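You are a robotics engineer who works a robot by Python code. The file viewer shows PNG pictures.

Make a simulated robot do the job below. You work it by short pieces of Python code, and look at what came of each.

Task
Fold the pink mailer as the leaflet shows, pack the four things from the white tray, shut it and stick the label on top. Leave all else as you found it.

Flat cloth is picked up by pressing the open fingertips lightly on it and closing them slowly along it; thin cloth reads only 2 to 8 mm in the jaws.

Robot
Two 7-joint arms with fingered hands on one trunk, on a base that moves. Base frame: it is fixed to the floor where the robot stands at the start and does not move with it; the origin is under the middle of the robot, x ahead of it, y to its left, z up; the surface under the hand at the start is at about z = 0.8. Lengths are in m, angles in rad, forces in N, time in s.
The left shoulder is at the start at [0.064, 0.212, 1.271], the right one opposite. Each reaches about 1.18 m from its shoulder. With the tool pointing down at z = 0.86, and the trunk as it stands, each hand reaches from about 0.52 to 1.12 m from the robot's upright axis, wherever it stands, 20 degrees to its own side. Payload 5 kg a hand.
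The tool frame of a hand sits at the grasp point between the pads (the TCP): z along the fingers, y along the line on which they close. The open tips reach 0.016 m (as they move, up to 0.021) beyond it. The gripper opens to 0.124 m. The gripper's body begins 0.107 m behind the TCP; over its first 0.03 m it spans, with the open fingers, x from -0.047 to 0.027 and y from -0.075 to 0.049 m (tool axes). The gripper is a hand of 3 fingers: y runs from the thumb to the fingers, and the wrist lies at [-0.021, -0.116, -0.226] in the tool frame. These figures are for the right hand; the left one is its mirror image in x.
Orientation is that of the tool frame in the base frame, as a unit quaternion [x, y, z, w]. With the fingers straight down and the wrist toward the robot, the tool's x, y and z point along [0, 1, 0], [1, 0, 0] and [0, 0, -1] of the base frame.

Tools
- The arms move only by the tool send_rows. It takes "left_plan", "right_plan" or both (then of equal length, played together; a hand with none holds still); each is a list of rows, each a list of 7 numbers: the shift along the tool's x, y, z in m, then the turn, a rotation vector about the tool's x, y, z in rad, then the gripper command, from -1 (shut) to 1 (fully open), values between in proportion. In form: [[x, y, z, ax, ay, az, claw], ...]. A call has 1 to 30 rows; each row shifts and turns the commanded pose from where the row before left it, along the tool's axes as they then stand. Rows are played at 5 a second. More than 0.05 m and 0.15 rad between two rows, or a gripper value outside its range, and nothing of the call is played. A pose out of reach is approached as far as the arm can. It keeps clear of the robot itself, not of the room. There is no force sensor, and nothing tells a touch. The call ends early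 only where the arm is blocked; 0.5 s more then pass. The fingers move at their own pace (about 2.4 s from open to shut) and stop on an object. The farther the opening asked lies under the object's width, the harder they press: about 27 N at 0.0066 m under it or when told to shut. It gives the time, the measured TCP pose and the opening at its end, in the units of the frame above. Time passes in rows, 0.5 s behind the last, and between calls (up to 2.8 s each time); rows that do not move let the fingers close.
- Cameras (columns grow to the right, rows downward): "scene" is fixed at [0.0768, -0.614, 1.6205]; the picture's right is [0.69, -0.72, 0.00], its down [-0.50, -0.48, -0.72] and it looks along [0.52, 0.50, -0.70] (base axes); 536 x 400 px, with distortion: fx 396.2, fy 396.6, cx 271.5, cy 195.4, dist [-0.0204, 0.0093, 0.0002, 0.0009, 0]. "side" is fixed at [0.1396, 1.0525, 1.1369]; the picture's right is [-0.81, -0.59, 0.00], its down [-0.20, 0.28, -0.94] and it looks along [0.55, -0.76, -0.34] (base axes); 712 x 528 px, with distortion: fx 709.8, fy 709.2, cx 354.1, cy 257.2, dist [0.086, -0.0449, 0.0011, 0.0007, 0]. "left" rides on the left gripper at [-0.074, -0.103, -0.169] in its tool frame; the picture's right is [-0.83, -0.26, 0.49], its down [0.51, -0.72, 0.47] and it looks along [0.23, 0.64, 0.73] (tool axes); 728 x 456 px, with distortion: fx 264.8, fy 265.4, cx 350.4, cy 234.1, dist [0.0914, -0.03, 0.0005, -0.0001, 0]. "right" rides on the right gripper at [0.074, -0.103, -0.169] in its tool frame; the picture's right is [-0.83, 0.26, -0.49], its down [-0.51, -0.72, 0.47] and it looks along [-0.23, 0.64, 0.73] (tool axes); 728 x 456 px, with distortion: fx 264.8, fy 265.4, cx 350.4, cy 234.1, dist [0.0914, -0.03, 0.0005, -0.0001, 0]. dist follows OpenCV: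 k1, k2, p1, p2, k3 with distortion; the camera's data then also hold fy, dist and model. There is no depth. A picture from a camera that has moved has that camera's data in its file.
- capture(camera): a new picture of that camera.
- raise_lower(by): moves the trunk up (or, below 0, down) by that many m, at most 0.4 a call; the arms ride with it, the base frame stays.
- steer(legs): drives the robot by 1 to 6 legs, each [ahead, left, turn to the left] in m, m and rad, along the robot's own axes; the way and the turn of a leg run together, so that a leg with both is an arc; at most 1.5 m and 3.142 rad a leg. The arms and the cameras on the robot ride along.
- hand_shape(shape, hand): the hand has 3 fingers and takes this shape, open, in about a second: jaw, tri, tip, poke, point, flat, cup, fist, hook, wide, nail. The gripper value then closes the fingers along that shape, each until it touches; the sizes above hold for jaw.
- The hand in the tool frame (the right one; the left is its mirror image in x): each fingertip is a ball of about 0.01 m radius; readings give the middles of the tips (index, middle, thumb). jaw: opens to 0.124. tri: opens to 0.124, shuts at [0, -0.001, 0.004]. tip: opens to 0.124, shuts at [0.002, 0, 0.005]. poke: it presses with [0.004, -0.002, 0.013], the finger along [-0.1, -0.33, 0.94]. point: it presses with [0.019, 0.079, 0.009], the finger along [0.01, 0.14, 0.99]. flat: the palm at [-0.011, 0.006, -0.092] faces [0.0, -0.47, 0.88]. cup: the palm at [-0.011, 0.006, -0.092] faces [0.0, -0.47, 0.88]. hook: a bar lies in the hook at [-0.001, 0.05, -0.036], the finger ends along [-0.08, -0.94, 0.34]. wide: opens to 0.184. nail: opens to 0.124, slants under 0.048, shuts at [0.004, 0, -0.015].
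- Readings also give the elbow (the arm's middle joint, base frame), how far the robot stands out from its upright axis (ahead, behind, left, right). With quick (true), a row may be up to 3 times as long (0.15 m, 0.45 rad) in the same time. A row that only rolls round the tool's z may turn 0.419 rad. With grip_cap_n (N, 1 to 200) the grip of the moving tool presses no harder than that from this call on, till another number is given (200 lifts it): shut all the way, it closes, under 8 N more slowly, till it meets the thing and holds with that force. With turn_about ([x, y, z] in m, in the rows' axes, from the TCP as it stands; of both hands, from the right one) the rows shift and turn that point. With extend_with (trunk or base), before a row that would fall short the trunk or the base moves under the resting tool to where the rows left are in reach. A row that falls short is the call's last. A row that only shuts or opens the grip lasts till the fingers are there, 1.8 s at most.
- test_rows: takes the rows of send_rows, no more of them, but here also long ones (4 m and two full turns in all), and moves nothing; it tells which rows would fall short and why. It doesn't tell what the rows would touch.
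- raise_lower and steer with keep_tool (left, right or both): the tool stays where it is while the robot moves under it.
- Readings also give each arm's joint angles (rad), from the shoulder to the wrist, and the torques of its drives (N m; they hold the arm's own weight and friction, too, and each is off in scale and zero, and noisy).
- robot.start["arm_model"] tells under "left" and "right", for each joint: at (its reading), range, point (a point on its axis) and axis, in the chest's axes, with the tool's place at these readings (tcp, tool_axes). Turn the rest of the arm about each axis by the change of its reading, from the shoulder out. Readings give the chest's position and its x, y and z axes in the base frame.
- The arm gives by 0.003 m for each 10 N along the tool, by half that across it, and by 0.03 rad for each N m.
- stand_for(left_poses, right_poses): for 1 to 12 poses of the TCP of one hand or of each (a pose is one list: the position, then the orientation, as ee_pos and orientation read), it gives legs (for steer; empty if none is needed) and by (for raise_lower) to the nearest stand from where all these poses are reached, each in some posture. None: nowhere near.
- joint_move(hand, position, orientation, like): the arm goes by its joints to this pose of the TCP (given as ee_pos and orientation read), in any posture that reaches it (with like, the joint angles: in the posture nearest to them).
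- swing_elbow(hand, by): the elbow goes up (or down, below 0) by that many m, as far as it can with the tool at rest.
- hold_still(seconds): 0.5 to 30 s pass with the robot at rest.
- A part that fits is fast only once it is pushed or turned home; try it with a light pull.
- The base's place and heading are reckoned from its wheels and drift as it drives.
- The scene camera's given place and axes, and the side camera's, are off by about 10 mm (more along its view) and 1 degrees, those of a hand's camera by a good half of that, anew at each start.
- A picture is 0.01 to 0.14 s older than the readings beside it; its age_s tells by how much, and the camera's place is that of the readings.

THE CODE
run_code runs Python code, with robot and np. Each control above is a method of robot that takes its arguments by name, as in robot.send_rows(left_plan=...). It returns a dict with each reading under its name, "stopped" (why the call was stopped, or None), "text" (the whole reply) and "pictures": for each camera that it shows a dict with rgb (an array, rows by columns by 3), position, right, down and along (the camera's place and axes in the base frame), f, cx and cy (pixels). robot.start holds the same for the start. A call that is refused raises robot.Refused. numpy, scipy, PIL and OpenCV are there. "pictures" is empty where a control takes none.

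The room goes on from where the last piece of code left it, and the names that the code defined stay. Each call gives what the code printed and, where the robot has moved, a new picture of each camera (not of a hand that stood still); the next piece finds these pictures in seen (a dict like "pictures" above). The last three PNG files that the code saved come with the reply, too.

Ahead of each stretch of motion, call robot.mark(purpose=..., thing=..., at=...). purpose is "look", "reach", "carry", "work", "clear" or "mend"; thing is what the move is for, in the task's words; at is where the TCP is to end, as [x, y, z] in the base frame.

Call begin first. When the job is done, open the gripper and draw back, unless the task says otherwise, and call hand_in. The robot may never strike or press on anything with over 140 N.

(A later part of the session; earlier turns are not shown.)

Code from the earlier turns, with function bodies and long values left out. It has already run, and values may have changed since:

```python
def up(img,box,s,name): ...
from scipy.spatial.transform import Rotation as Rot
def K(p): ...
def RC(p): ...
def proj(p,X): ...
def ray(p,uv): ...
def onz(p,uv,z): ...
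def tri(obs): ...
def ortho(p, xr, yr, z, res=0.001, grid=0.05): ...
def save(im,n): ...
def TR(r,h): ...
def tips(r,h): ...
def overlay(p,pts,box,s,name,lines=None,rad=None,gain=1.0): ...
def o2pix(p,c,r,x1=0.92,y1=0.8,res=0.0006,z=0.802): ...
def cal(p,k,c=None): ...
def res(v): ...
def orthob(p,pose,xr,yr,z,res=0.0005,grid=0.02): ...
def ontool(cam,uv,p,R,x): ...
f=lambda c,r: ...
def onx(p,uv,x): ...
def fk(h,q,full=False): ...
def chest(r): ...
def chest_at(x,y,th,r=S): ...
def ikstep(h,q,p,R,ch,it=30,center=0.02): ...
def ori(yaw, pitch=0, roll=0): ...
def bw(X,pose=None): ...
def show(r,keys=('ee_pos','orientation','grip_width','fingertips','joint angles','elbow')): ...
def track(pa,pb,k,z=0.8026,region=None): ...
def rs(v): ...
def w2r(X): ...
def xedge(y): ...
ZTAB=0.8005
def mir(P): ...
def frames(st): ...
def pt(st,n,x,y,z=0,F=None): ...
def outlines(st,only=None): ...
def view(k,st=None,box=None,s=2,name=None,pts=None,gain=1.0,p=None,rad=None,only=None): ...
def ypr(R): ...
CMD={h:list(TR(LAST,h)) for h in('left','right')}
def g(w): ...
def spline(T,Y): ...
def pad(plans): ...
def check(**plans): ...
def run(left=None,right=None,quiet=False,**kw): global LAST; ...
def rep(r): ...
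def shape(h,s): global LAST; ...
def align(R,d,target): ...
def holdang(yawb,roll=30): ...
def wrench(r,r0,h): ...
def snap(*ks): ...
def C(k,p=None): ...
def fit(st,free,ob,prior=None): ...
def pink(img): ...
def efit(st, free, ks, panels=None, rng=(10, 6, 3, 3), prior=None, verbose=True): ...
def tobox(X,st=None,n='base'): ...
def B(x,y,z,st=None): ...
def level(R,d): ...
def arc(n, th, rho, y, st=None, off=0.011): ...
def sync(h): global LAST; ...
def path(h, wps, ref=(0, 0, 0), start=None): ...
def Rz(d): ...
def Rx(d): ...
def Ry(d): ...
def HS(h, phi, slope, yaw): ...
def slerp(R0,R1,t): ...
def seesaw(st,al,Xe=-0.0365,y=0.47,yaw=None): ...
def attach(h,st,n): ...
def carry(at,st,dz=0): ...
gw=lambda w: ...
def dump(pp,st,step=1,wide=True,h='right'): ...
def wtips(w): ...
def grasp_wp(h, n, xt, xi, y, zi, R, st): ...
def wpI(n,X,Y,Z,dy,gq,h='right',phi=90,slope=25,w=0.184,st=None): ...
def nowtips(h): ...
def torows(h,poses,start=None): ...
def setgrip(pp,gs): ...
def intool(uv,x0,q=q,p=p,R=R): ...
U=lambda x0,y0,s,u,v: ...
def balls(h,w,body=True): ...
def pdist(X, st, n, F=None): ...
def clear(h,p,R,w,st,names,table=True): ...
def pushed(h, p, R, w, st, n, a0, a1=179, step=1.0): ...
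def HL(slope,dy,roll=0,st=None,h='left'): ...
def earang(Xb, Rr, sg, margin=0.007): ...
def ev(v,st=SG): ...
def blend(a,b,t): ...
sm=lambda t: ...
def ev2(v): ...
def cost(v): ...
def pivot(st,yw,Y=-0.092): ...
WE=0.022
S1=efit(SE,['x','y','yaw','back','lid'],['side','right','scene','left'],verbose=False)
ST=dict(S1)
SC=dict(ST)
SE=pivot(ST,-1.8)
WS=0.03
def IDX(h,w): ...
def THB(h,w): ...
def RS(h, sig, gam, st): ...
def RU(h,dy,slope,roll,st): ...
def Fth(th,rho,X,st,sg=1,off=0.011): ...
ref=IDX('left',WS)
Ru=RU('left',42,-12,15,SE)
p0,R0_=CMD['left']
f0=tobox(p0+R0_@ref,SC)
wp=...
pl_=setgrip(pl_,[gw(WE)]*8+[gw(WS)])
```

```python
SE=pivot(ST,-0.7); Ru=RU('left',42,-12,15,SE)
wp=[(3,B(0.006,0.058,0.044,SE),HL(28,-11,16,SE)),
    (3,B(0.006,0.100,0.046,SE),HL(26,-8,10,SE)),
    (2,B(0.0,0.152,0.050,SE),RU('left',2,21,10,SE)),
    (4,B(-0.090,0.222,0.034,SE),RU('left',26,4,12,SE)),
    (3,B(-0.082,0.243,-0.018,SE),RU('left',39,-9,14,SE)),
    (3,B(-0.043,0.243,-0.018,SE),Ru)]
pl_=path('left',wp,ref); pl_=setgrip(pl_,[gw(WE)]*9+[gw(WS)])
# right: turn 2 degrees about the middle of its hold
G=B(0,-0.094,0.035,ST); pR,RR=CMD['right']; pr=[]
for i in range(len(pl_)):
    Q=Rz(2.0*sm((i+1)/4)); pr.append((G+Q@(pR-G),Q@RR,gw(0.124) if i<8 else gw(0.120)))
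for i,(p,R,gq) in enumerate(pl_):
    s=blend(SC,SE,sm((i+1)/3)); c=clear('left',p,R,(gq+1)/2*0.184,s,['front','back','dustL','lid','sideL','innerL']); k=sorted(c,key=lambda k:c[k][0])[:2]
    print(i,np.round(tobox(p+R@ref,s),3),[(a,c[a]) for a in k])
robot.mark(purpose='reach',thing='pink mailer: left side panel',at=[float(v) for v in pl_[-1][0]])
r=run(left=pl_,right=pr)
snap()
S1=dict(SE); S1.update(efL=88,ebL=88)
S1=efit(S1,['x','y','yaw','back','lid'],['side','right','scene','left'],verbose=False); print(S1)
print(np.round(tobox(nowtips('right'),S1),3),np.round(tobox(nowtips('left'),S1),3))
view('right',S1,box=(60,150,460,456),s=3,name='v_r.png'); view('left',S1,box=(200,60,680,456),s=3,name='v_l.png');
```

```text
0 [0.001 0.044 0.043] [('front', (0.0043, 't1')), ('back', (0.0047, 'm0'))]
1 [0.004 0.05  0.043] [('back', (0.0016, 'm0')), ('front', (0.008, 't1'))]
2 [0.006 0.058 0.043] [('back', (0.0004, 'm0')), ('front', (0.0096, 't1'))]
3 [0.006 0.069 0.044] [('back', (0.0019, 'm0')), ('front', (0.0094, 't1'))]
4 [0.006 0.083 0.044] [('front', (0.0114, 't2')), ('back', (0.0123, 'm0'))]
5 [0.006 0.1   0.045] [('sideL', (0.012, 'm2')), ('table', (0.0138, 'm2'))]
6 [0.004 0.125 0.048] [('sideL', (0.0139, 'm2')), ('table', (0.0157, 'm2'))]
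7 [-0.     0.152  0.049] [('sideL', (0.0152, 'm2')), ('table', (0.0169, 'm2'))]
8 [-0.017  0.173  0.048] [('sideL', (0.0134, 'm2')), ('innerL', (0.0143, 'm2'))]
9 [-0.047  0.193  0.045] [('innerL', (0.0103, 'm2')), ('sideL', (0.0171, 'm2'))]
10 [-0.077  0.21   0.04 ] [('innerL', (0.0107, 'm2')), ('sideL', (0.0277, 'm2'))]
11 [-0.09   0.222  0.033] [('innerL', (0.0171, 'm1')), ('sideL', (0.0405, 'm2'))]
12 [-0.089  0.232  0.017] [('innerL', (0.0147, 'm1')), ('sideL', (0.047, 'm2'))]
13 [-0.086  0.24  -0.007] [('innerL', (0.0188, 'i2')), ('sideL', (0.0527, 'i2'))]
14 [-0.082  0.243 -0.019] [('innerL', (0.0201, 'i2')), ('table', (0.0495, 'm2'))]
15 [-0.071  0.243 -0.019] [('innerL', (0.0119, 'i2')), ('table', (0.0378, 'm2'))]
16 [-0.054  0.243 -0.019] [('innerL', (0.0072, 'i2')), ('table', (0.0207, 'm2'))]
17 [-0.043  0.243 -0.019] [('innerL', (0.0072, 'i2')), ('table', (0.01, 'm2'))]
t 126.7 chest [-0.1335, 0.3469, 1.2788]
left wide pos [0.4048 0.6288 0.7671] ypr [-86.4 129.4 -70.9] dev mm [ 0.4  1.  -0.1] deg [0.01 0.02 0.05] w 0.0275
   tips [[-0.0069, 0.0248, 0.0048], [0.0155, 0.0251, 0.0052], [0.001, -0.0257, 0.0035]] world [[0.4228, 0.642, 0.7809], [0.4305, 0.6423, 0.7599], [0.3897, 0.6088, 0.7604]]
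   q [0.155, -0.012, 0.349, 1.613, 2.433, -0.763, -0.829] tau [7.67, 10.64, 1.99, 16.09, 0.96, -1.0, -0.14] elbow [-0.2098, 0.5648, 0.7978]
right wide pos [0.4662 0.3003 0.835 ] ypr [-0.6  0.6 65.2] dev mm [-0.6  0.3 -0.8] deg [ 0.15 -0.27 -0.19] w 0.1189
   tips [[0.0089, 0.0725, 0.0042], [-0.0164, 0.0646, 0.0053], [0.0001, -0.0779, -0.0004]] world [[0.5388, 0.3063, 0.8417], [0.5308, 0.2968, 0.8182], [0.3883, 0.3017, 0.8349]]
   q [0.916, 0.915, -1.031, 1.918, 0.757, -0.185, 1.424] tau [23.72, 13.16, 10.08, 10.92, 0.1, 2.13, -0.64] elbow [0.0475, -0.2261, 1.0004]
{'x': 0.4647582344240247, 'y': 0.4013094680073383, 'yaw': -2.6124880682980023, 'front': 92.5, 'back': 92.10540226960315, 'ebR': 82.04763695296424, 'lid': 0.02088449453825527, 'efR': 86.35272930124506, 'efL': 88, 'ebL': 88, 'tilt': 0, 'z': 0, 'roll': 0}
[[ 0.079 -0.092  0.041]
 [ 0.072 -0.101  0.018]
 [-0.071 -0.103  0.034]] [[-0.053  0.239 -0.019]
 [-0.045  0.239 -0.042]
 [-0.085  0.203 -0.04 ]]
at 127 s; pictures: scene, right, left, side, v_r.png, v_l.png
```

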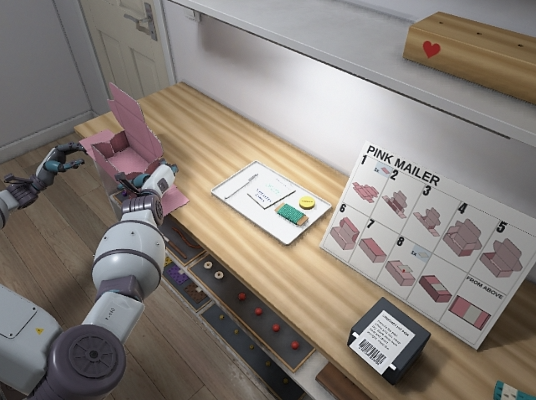

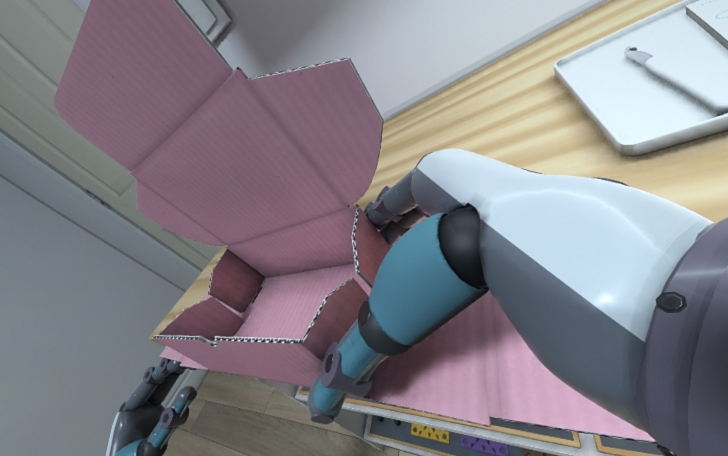

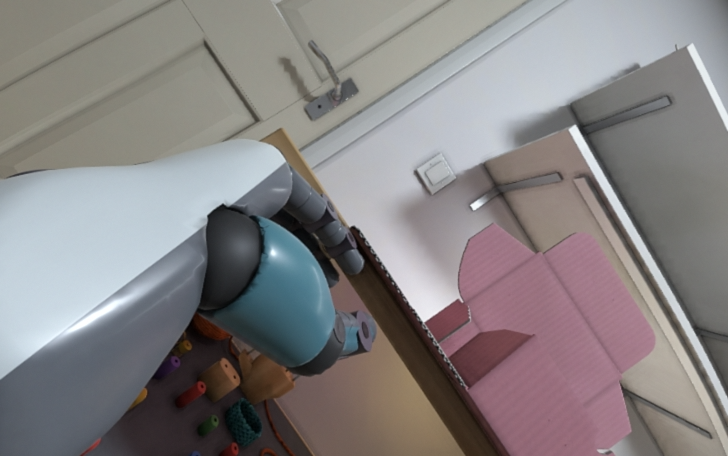

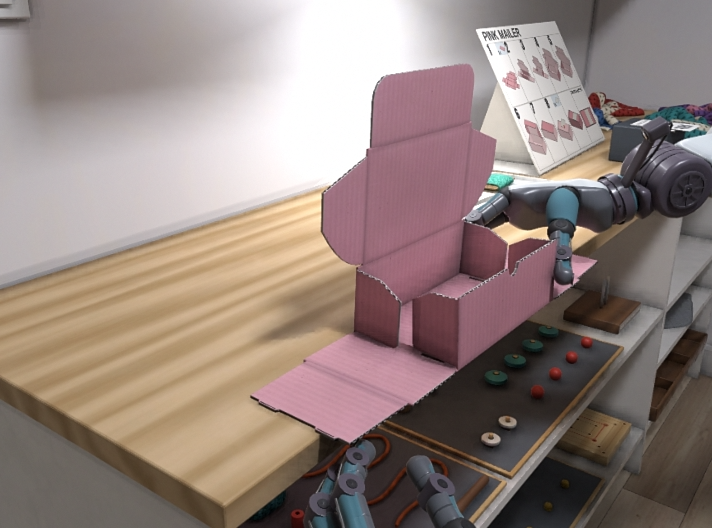

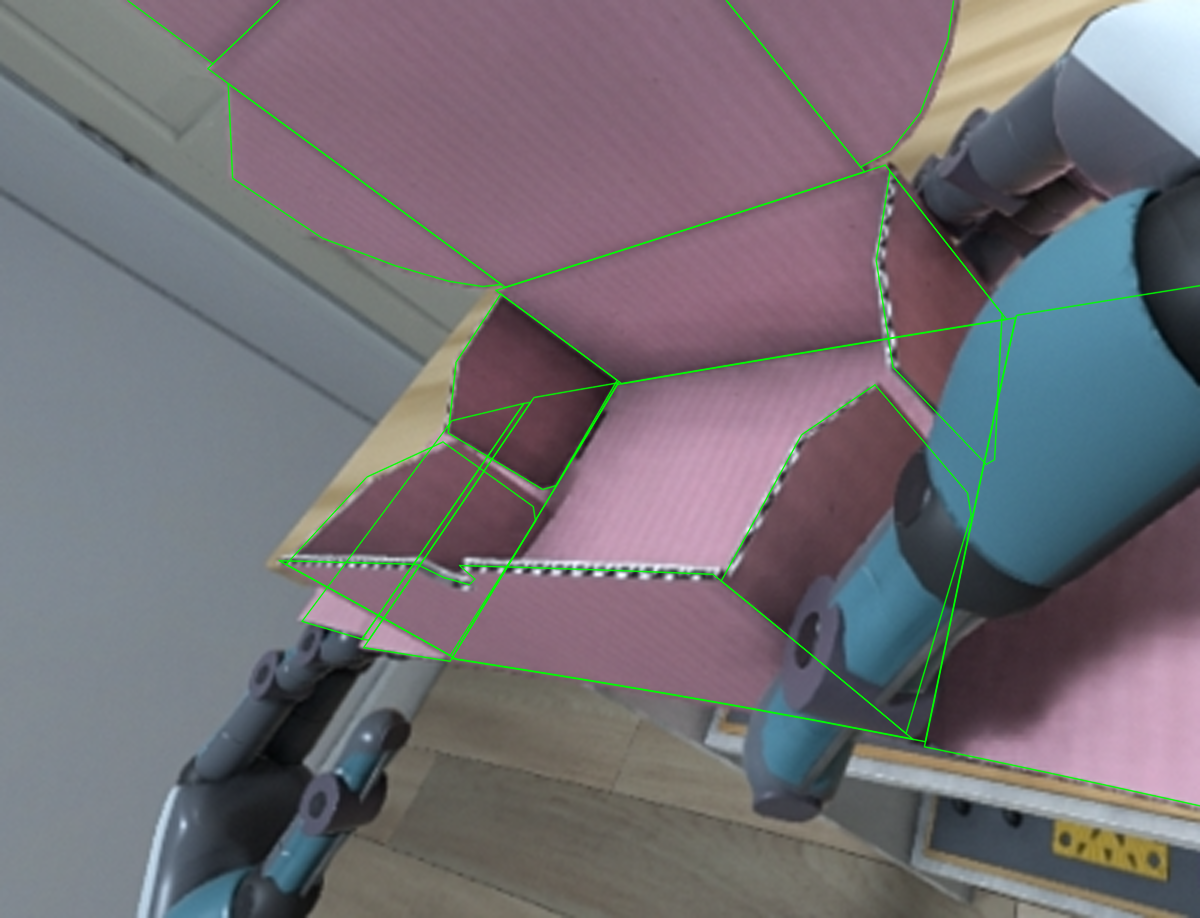

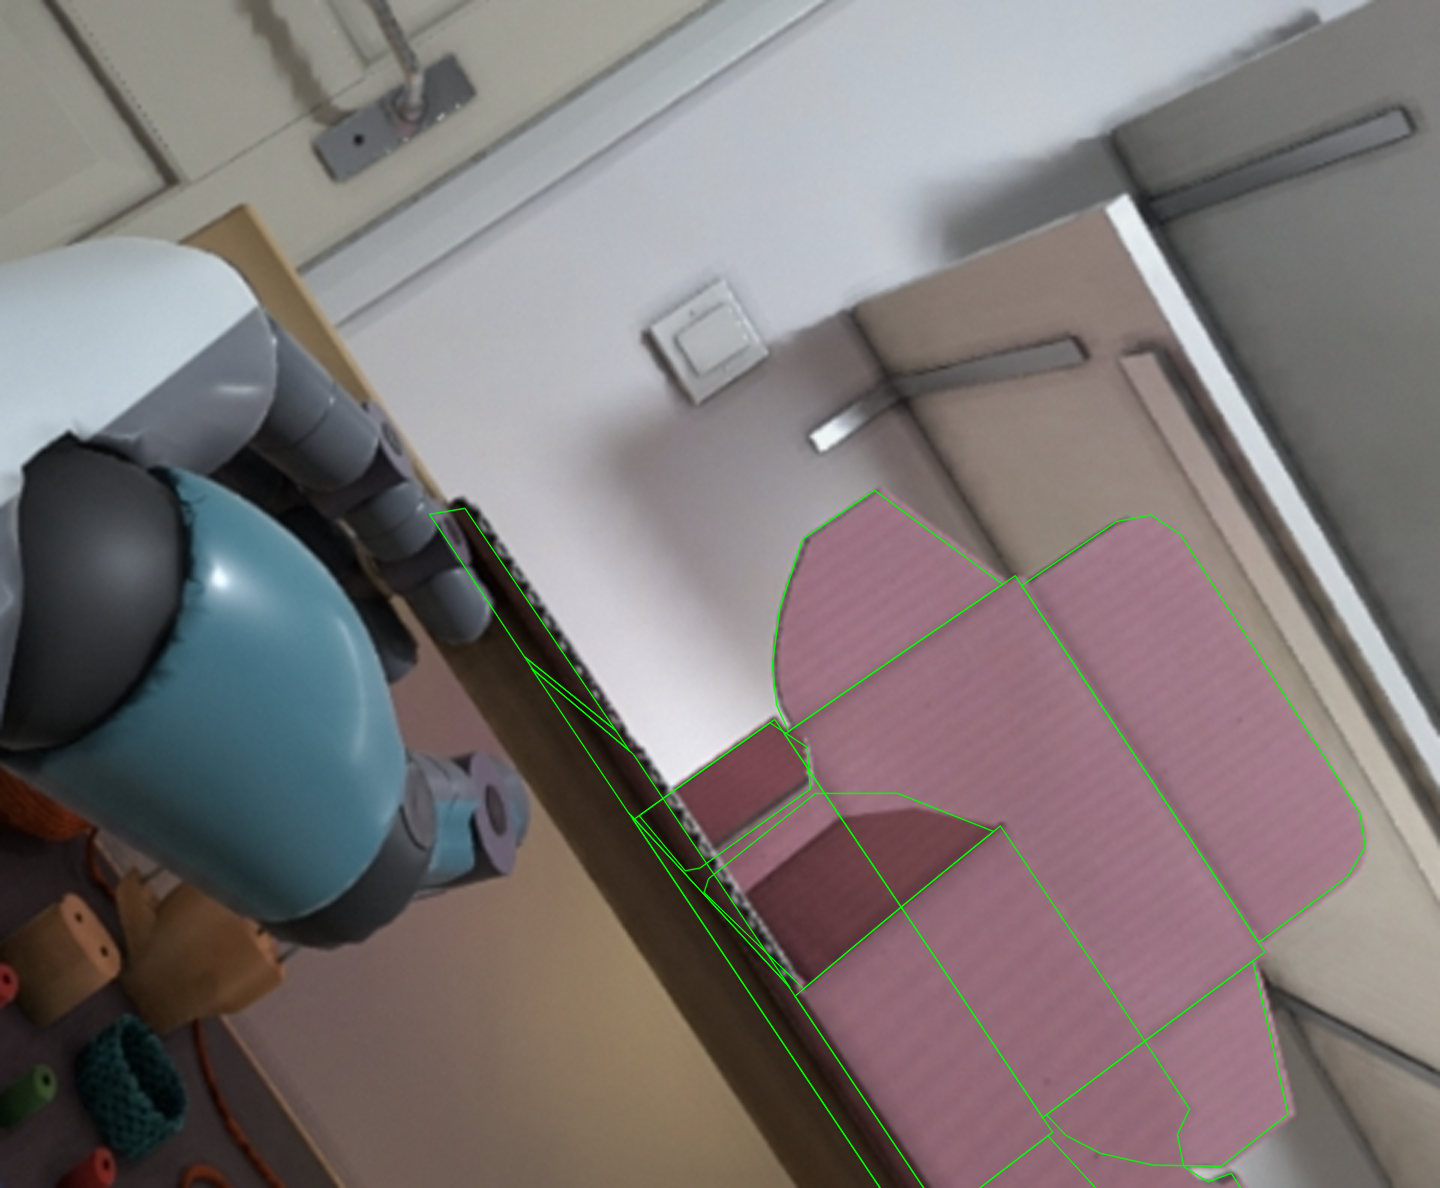

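```python
ST=dict(S1); ST.update(efL=100,ebL=88); SG=dict(ST)
ref=np.array([-0.0075,0.0247,0.005])
Ru=CMD['left'][1]; R90=RS('left',5,38,SG)
wp=[(2,Fth(0,0.133,-0.049,SG),slerp(Ru,R90,0.02)),(3,Fth(22,0.130,-0.047,SG),slerp(Ru,R90,0.22)),(3,Fth(42,0.123,-0.036,SG),slerp(Ru,R90,0.46)),(2,Fth(56,0.119,-0.030,SG),slerp(Ru,R90,0.62)),(5,Fth(90,0.122,-0.028,SG),R90)]
PR1=path('left',wp,ref)
a=0
for i,(p,R,gq) in enumerate(PR1):
    fa=pushed('left',p,R,WS,SG,'sideL',a,120); s=dict(SG)
    P,Rr,N=balls('left',WS,False); X=p+P@R.T
    for a in np.arange(a,120,0.5):
        s['sideL']=a; d=np.minimum(pdist(X,s,'innerL')[0],pdist(X,s,'sideL')[0])-Rr; side=pdist(X,s,'innerL')[1][:,2]
        if d.min()>0 and tobox(p+R@ref,s,'innerL')[2]<0: break
    c=clear('left',p,R,WS,s,['front','back','dustL','sideL','innerL']); k=sorted(c,key=lambda k:c[k][0])[:3]
    print(i,a,np.round(tobox(p+R@ref,s),3),np.round(tobox(p+R@THB('left',WS),s),3),[(a_,c[a_]) for a_ in k])
check(left=PR1)
```

```text
0 0.0 [-0.051  0.239 -0.016] [-0.083  0.205 -0.037] [('innerL', (0.0038, 'i2')), ('table', (0.0069, 'm2')), ('sideL', (0.0372, 't2'))]
1 1.0 [-0.049  0.241 -0.011] [-0.08   0.207 -0.032] [('innerL', (0.0006, 'i2')), ('table', (0.0042, 'm2')), ('sideL', (0.0346, 't2'))]
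2 6.5 [-0.048  0.24   0.002] [-0.079  0.207 -0.022] [('innerL', (0.0005, 'i2')), ('table', (0.0027, 'm2')), ('sideL', (0.032, 't2'))]
3 15.0 [-0.048  0.237  0.021] [-0.076  0.206 -0.007] [('innerL', (0.0003, 'i2')), ('table', (0.0009, 'm2')), ('sideL', (0.0291, 't2'))]
4 23.0 [-0.047  0.233  0.039] [-0.073  0.205  0.006] [('innerL', (0.0007, 'i2')), ('table', (0.0119, 'm2')), ('sideL', (0.0274, 't2'))]
5 29.5 [-0.044  0.226  0.052] [-0.068  0.201  0.015] [('innerL', (0.0008, 'i2')), ('table', (0.025, 'm2')), ('sideL', (0.0254, 't2'))]
6 36.0 [-0.04   0.217  0.064] [-0.061  0.195  0.023] [('innerL', (0.0003, 'i2')), ('sideL', (0.0231, 't2')), ('table', (0.0329, 't2'))]
7 43.0 [-0.036  0.207  0.074] [-0.054  0.189  0.031] [('innerL', (0.0008, 'i2')), ('sideL', (0.022, 't2')), ('table', (0.0325, 't2'))]
8 50.0 [-0.032  0.196  0.084] [-0.047  0.182  0.038] [('innerL', (0.0009, 'i2')), ('sideL', (0.0208, 't2')), ('table', (0.0345, 't2'))]
9 57.0 [-0.03   0.184  0.093] [-0.042  0.173  0.044] [('innerL', (0.0008, 'i2')), ('sideL', (0.0194, 't2')), ('table', (0.0374, 't2'))]
10 64.5 [-0.029  0.17   0.1  ] [-0.037  0.164  0.05 ] [('innerL', (0.0005, 'i2')), ('sideL', (0.0176, 't2')), ('table', (0.0406, 't2'))]
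11 73.0 [-0.029  0.154  0.108] [-0.033  0.153  0.057] [('innerL', (0.0005, 'i2')), ('sideL', (0.0153, 't2')), ('front', (0.0442, 't2'))]
12 81.0 [-0.029  0.139  0.114] [-0.028  0.143  0.064] [('innerL', (0.0005, 'i2')), ('sideL', (0.0131, 't2')), ('front', (0.0377, 't2'))]
13 87.0 [-0.028  0.126  0.119] [-0.025  0.134  0.069] [('innerL', (0.0, 'i2')), ('sideL', (0.0112, 't2')), ('front', (0.0337, 't2'))]
14 90.5 [-0.028  0.119  0.122] [-0.023  0.129  0.073] [('innerL', (0.0001, 'i2')), ('sideL', (0.0104, 't2')), ('front', (0.0319, 't2'))]
left rows 15 max step 0.017 turn 0.129 ik err 0.0000 margin 0.31 elbow [-0.07  0.56  0.79] q [ 0.44 -0.02  0.41  1.66  2.12 -1.37 -1.65]
every row is in reach
left fingertips at the last pose, as now bent (base frame): [[0.442, 0.522, 0.923], [0.462, 0.536, 0.925], [0.448, 0.532, 0.873]]
at 127 s; pictures: scene, side
```

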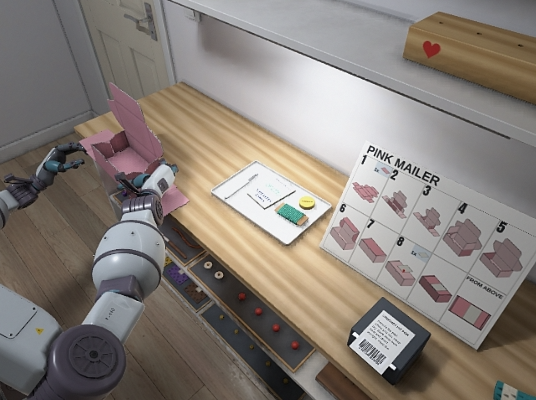

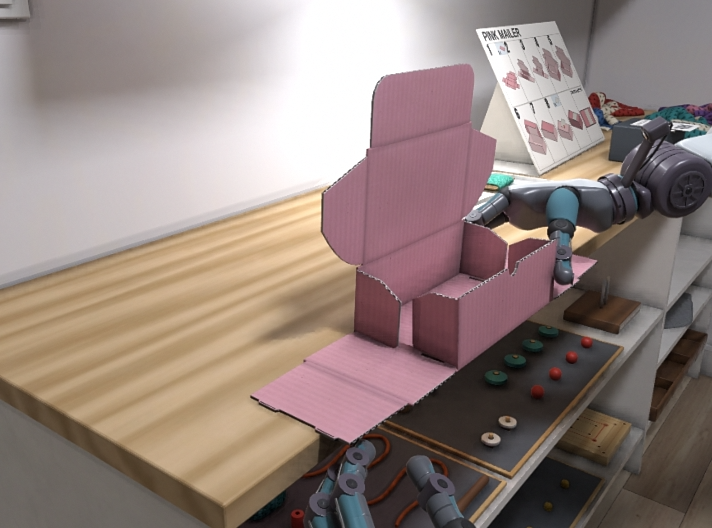

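```python
wp=[(2,Fth(0,0.133,-0.0495,SG),Ru),(3,Fth(24,0.129,-0.049,SG),slerp(Ru,R90,0.10))]
pl_=path('left',wp,ref)
for p,R,gq in pl_: print(clear('left',p,R,WS,SG,[]))
robot.mark(purpose='work',thing='pink mailer: left side wall',at=[float(v) for v in PR1[-1][0]])
r=run(left=pl_)
snap()
S1=dict(SG); S1.update(sideL=20)
S1=efit(S1,['x','y','z','yaw','roll','back','sideL','innerL'],['side','right','scene','left'],verbose=False); print({k:round(float(v),4) for k,v in S1.items()})
print(np.round(tobox(nowtips('right'),S1),3),np.round(tobox(nowtips('left'),S1),3))
view('right',S1,box=(60,150,460,456),s=3,name='v_r.png'); view('side',S1,box=(200,150,620,480),s=3,name='v_s.png');
```

```text
{'table': (0.0071, 'm2')}
{'table': (0.0051, 'm2')}
{'table': (0.0046, 'm2')}
{'table': (0.0054, 'm2')}
{'table': (0.0158, 'm2')}
t 128.1 chest [-0.1335, 0.3468, 1.2788]
left wide pos [0.4095 0.6233 0.8253] ypr [-74.3 116.2 -64.7] dev mm [-0.5  1.  -1.4] deg [ 0.04  0.07 -0.07] w 0.0279
   tips [[-0.0069, 0.0248, 0.0048], [0.0155, 0.0251, 0.0052], [0.001, -0.0257, 0.0035]] world [[0.4261, 0.6349, 0.842], [0.4357, 0.6374, 0.8219], [0.3951, 0.6042, 0.8152]]
   q [0.159, -0.002, 0.351, 1.721, 2.396, -0.752, -0.857] tau [8.8, 10.39, 2.64, 17.34, 1.18, -1.23, -0.03] elbow [-0.2097, 0.5708, 0.7997]
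right wide pos [0.4663 0.3    0.8351] ypr [-0.7  1.  65.1] dev mm [-0.5  0.  -0.7] deg [ 0.11 -0.42 -0.56] w 0.1195
   tips [[0.0089, 0.0714, 0.0038], [-0.0151, 0.0643, 0.0049], [-0.0002, -0.0787, -0.0001]] world [[0.5378, 0.3052, 0.8421], [0.5306, 0.2963, 0.8198], [0.3876, 0.302, 0.8344]]
   q [0.911, 0.915, -1.026, 1.92, 0.754, -0.187, 1.426] tau [24.01, 13.14, 9.59, 9.69, 0.16, 1.98, -0.78] elbow [0.0464, -0.2243, 0.9995]
{'x': 0.463, 'y': 0.4046, 'yaw': -1.779, 'front': 92.5, 'back': 91.6372, 'ebR': 82.0476, 'lid': 0.0209, 'efR': 86.3527, 'efL': 100.0, 'ebL': 88.0, 'tilt': 0.0, 'z': 0.0083, 'roll': 4.582, 'sideL': 10.1492, 'innerL': 7.06}
[[ 0.078 -0.093  0.04 ]
 [ 0.071 -0.104  0.019]
 [-0.072 -0.102  0.034]] [[-0.043  0.23   0.016]
 [-0.033  0.232 -0.005]
 [-0.073  0.196 -0.008]]
at 128 s; pictures: scene, left, side, v_r.png, v_s.png
```

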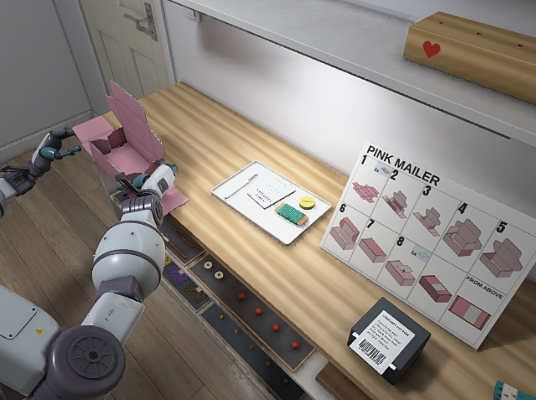

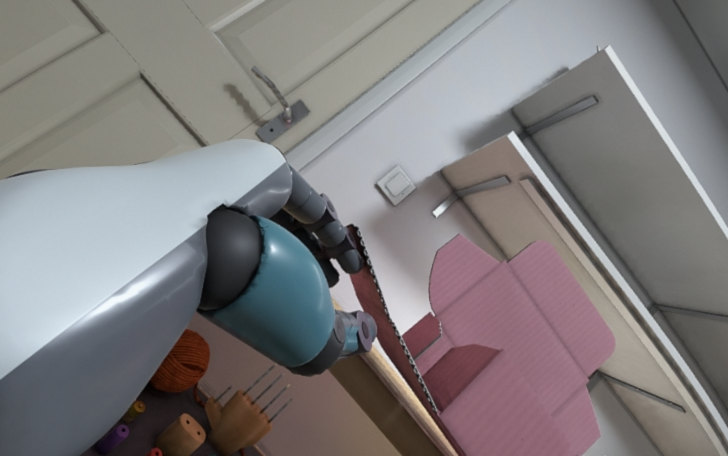

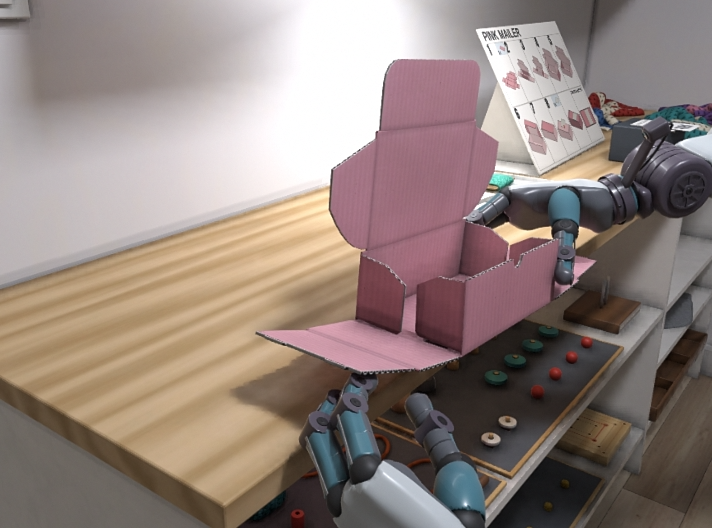

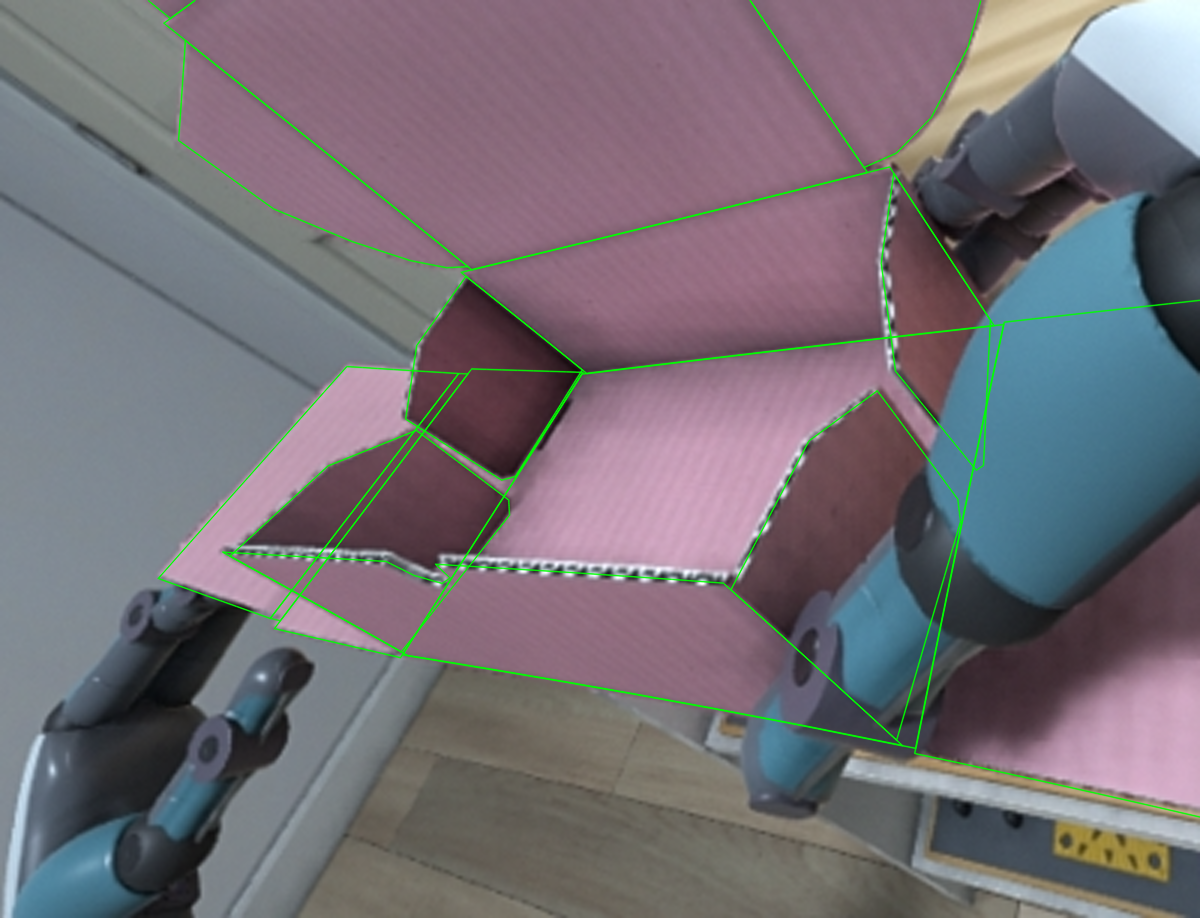

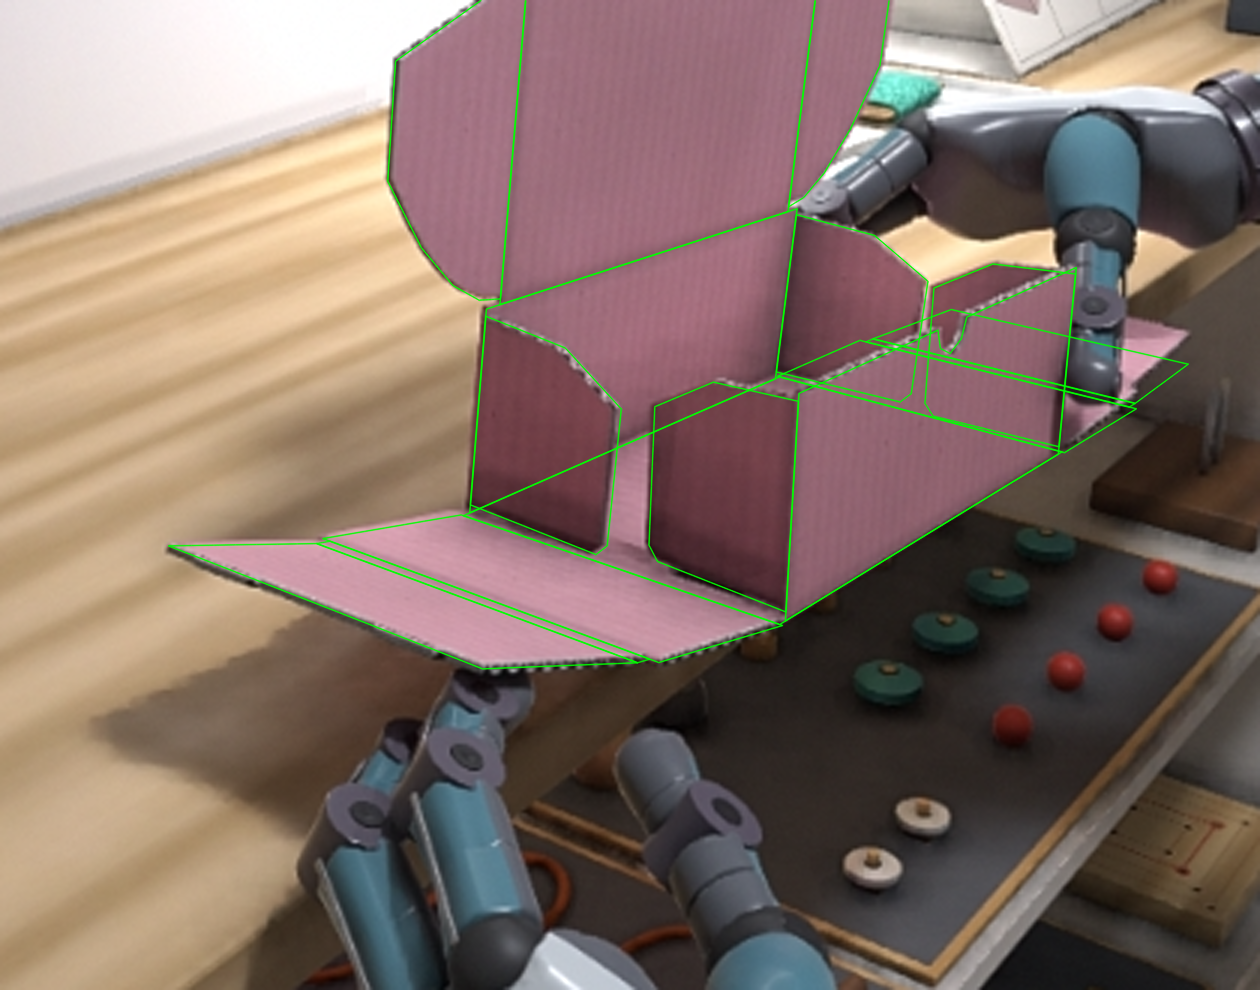

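```python
SG.update(x=S1['x'],y=S1['y'],yaw=S1['yaw']); R90=RS('left',5,38,SG)
print(np.round(tobox(CMD['left'][0]+CMD['left'][1]@ref,SG),3))
wp=[(3,Fth(41,0.115,-0.040,SG),slerp(Ru,R90,0.36)),(3,Fth(57,0.108,-0.032,SG),slerp(Ru,R90,0.60))]
pl_=path('left',wp,ref)
r=run(left=pl_)
snap()
S1=dict(SG); S1.update(sideL=48,innerL=12,roll=2,z=0.004)
S1=efit(S1,['x','y','z','yaw','roll','back','sideL','innerL'],['side','right','scene','left'],verbose=False); print({k:round(float(v),4) for k,v in S1.items()})
print(np.round(tobox(nowtips('right'),S1),3),np.round(tobox(nowtips('left'),S1),3))
view('right',S1,box=(60,150,460,456),s=3,name='v_r.png'); view('side',S1,box=(200,150,620,480),s=3,name='v_s.png');
```

```text
[-0.044  0.228  0.043]
t 129.8 chest [-0.1335, 0.347, 1.2788]
left wide pos [0.43   0.5831 0.8603] ypr [-56.2  93.7 -27.9] dev mm [-0.4  1.5 -0.2] deg [-0.15  0.04 -0.05] w 0.029
   tips [[-0.008, 0.0245, 0.0049], [0.0155, 0.0251, 0.0052], [0.001, -0.0257, 0.0035]] world [[0.4356, 0.5828, 0.8859], [0.4532, 0.5943, 0.8755], [0.4237, 0.5727, 0.8374]]
   q [0.325, -0.007, 0.398, 1.62, 2.32, -1.14, -1.358] tau [14.47, 11.53, 0.94, 16.95, 1.58, -0.33, 0.09] elbow [-0.1317, 0.5698, 0.7903]
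right wide pos [0.4664 0.2999 0.8349] ypr [-1.   0.5 65. ] dev mm [-0.4 -0.1 -0.9] deg [ 0.04 -0.21 -0.43] w 0.1184
   tips [[0.0104, 0.0698, 0.0041], [-0.0161, 0.0648, 0.0055], [0.0005, -0.0747, 0.0009]] world [[0.5364, 0.3062, 0.8429], [0.5312, 0.2964, 0.8182], [0.3918, 0.3029, 0.8347]]
   q [0.913, 0.915, -1.028, 1.92, 0.757, -0.19, 1.428] tau [24.03, 11.1, 9.47, 10.05, 0.21, 1.94, -0.67] elbow [0.0473, -0.2247, 1.0011]
{'x': 0.4651, 'y': 0.4122, 'yaw': -1.8805, 'front': 92.5, 'back': 90.7488, 'ebR': 82.0476, 'lid': 0.0209, 'efR': 86.3527, 'efL': 100.0, 'ebL': 88.0, 'tilt': 0.0, 'z': 0.0341, 'roll': 17.1163, 'sideL': 9.8919, 'innerL': 2.0358}
[[ 0.075 -0.097  0.037]
 [ 0.07  -0.113  0.018]
 [-0.069 -0.107  0.032]] [[-0.035  0.176 -0.002]
 [-0.017  0.185 -0.015]
 [-0.046  0.151 -0.044]]
at 130 s; pictures: scene, left, side, v_r.png, v_s.png
```

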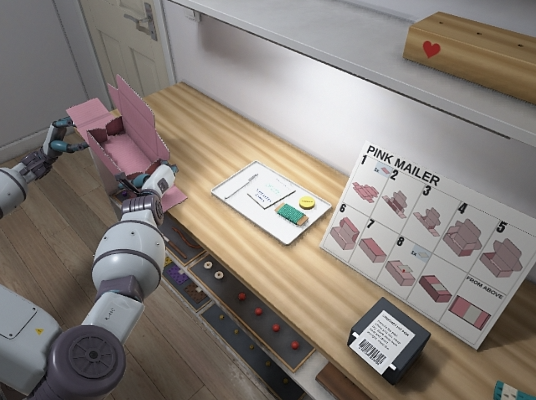

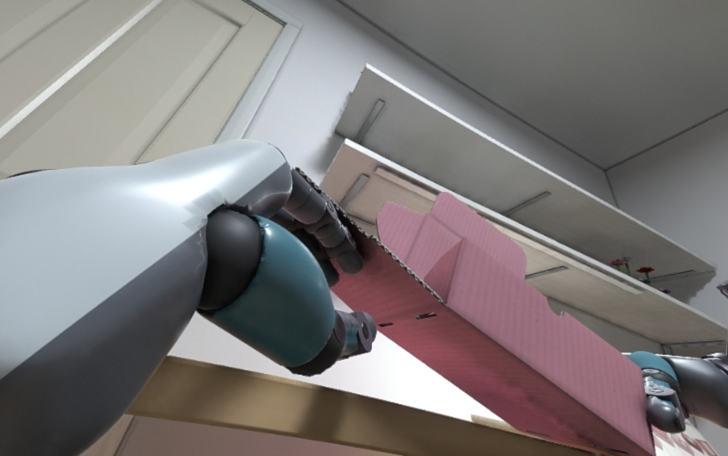

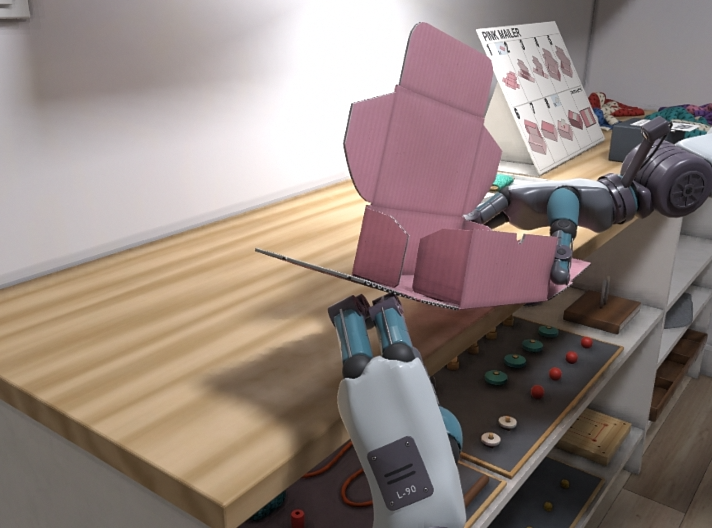

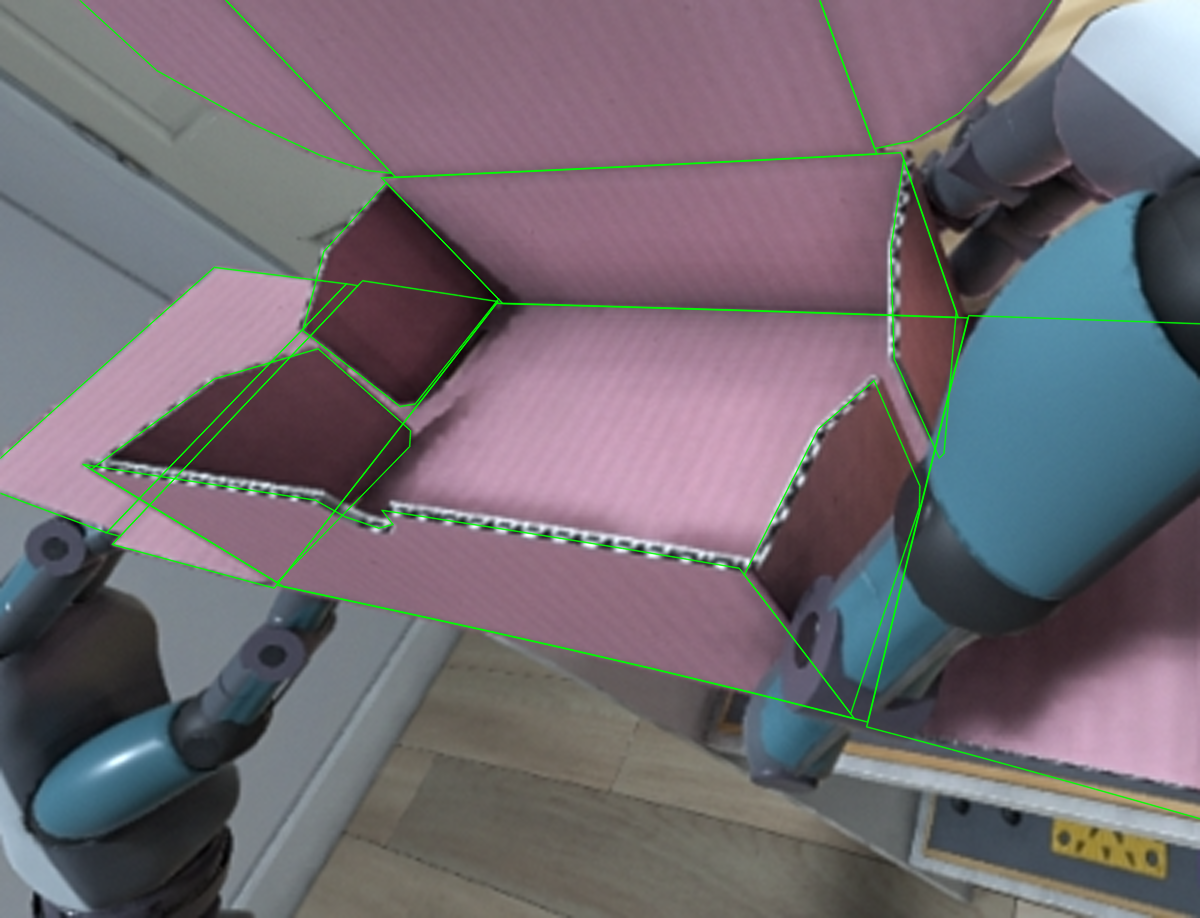

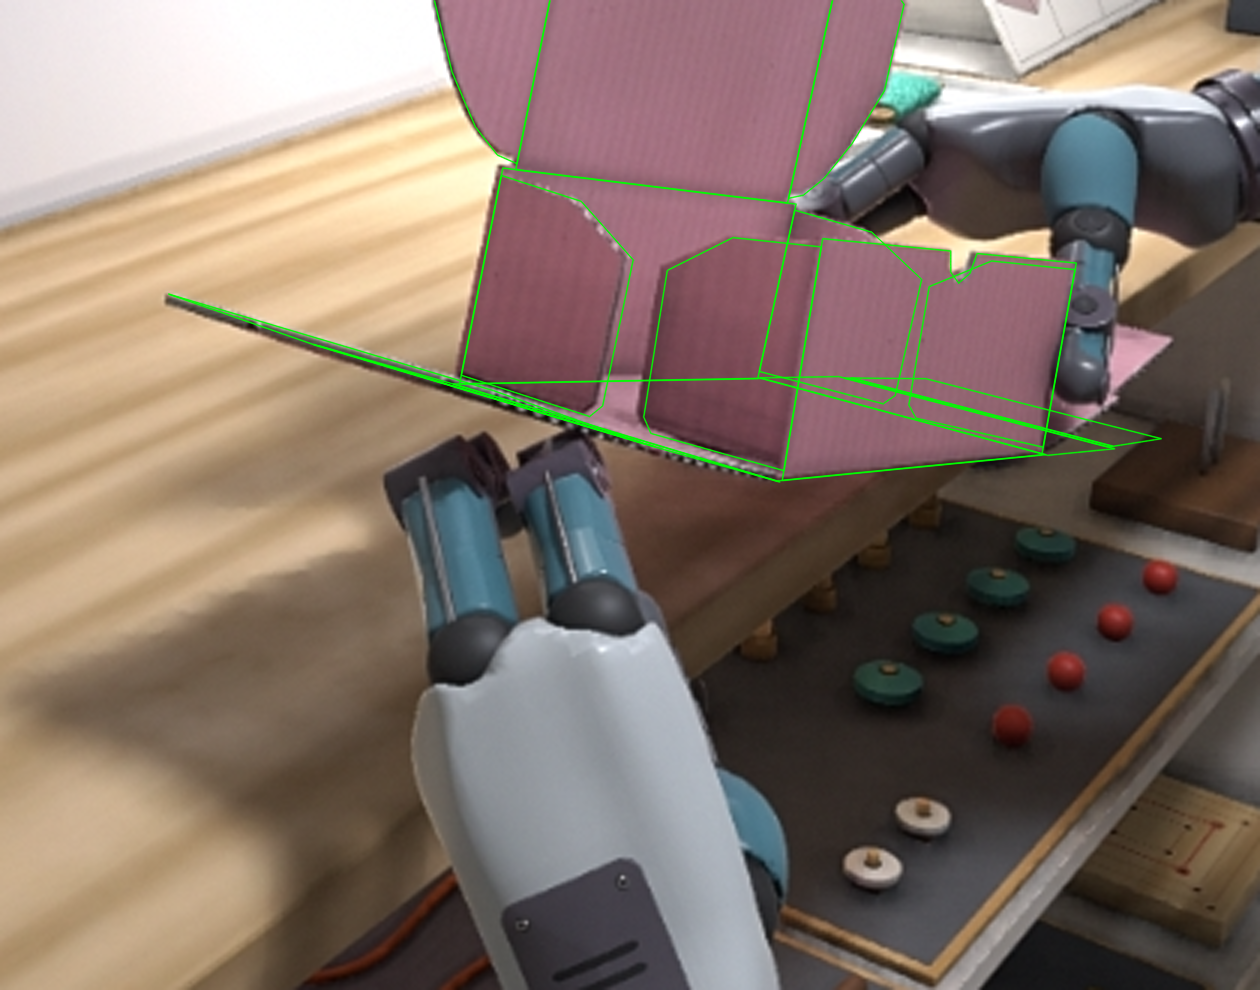

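```python
STILT=dict(S1)
def tilted(phi):
    t=phi/STILT['roll']; s=blend(SG,STILT,t); s['sideL']=min(10,2.2*phi); s['innerL']=min(2,phi); return s
SG.update(sideL=0,innerL=0,roll=0,z=0)
RP=RS('left',0,45,SG); R0_=CMD['left'][1]
TH3=THB('left',WS)
pin=B(-0.040,0.2135,0.001,SG)      # middle between the tips
ipin=pin-RP@np.array([0,0,0.004])+RP@ref
wp=[(3,B(-0.044,0.198,0.030,SG),slerp(R0_,RP,0.1)),(3,B(-0.064,0.215,-0.014,SG),slerp(R0_,RP,0.3)),(2,B(-0.086,0.226,-0.002,SG),slerp(R0_,RP,0.6)),(2,B(-0.084,0.226,0.024,SG),slerp(R0_,RP,0.9)),(3,ipin,RP)]
pl_=path('left',wp,ref)
P,Rr,N=balls('left',WS,False)
for i,(p,R,gq) in enumerate(pl_):
    X=p+P@R.T
    for phi in np.arange(20 if i<7 else 0,-0.01,-0.25):
        s=tilted(phi); d=np.minimum(pdist(X,s,'innerL')[0],pdist(X,s,'sideL')[0])-Rr
        if d.min()<0: break
    c=clear('left',p,R,WS,s,['innerL','sideL'])
    print(i,phi,N[d.argmin()],np.round(tobox(p+R@ref,SG),3),np.round(tobox(p+R@TH3,SG),3),c)
check(left=pl_)
```

```text
0 13.5 i2 [-0.035  0.182  0.07 ] [-0.047  0.171  0.022] {'innerL': (0.0008, 'i2'), 'sideL': (-0.0002, 'i2'), 'table': (0.0248, 't2')}
1 8.75 i2 [-0.039  0.19   0.049] [-0.051  0.18   0.001] {'innerL': (-0.0007, 'i2'), 'sideL': (0.0013, 'i2'), 'table': (0.0201, 't2')}
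2 4.5 i1 [-0.044  0.198  0.029] [-0.055  0.188 -0.019] {'innerL': (-0.0015, 'i1'), 'sideL': (0.0067, 'i2'), 'table': (0.0112, 'm2')}
3 2.75 m0 [-0.05   0.204  0.011] [-0.06   0.195 -0.038] {'innerL': (-0.0024, 'm0'), 'sideL': (0.0133, 'i2'), 'table': (0.0016, 'm2')}
4 1.25 m1 [-0.056  0.21  -0.007] [-0.065  0.202 -0.056] {'innerL': (-0.0029, 'm1'), 'sideL': (0.0208, 'i2'), 'table': (0.0079, 'm2')}
5 0.5 m1 [-0.064  0.215 -0.015] [-0.071  0.209 -0.065] {'innerL': (-0.0009, 'm1'), 'sideL': (0.0266, 'i2'), 'table': (0.0156, 'm2')}
6 0.0 m2 [-0.077  0.222 -0.011] [-0.082  0.218 -0.061] {'innerL': (0.0014, 'm2'), 'sideL': (0.0332, 'i2'), 'table': (0.0286, 'm2')}
7 0.0 m2 [-0.086  0.226 -0.003] [-0.088  0.225 -0.053] {'innerL': (0.003, 'm2'), 'sideL': (0.0395, 'i2'), 'table': (0.0375, 'm2')}
8 0.0 m2 [-0.085  0.226  0.012] [-0.085  0.228 -0.039] {'innerL': (0.0043, 'm2'), 'sideL': (0.0407, 'i2'), 'table': (0.0383, 'm2')}
9 0.0 m2 [-0.084  0.226  0.023] [-0.081  0.23  -0.027] {'innerL': (0.0138, 'm2'), 'sideL': (0.0438, 'i2'), 'table': (0.0414, 'm2')}
10 0.0 m2 [-0.074  0.222  0.024] [-0.07   0.227 -0.026] {'innerL': (0.0129, 'm2'), 'sideL': (0.0372, 'i2'), 'table': (0.0336, 'm2')}
11 0.0 m2 [-0.056  0.213  0.025] [-0.052  0.219 -0.026] {'innerL': (0.0138, 'm2'), 'sideL': (0.0289, 'i2'), 'table': (0.0209, 't2')}
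12 0.0 i2 [-0.045  0.207  0.025] [-0.04   0.214 -0.025] {'innerL': (0.0142, 'i2'), 'sideL': (0.0248, 'i2'), 'table': (0.0091, 't2')}
left rows 13 max step 0.023 turn 0.088 ik err 0.0000 margin 0.38 elbow [-0.07  0.57  0.79] q [ 0.45 -0.02  0.58  1.4   2.21 -1.52 -1.81]
every row is in reach
left fingertips at the last pose, as now bent (base frame): [[0.425, 0.614, 0.825], [0.442, 0.63, 0.826], [0.43, 0.62, 0.775]]
at 130 s; pictures: scene, side
```

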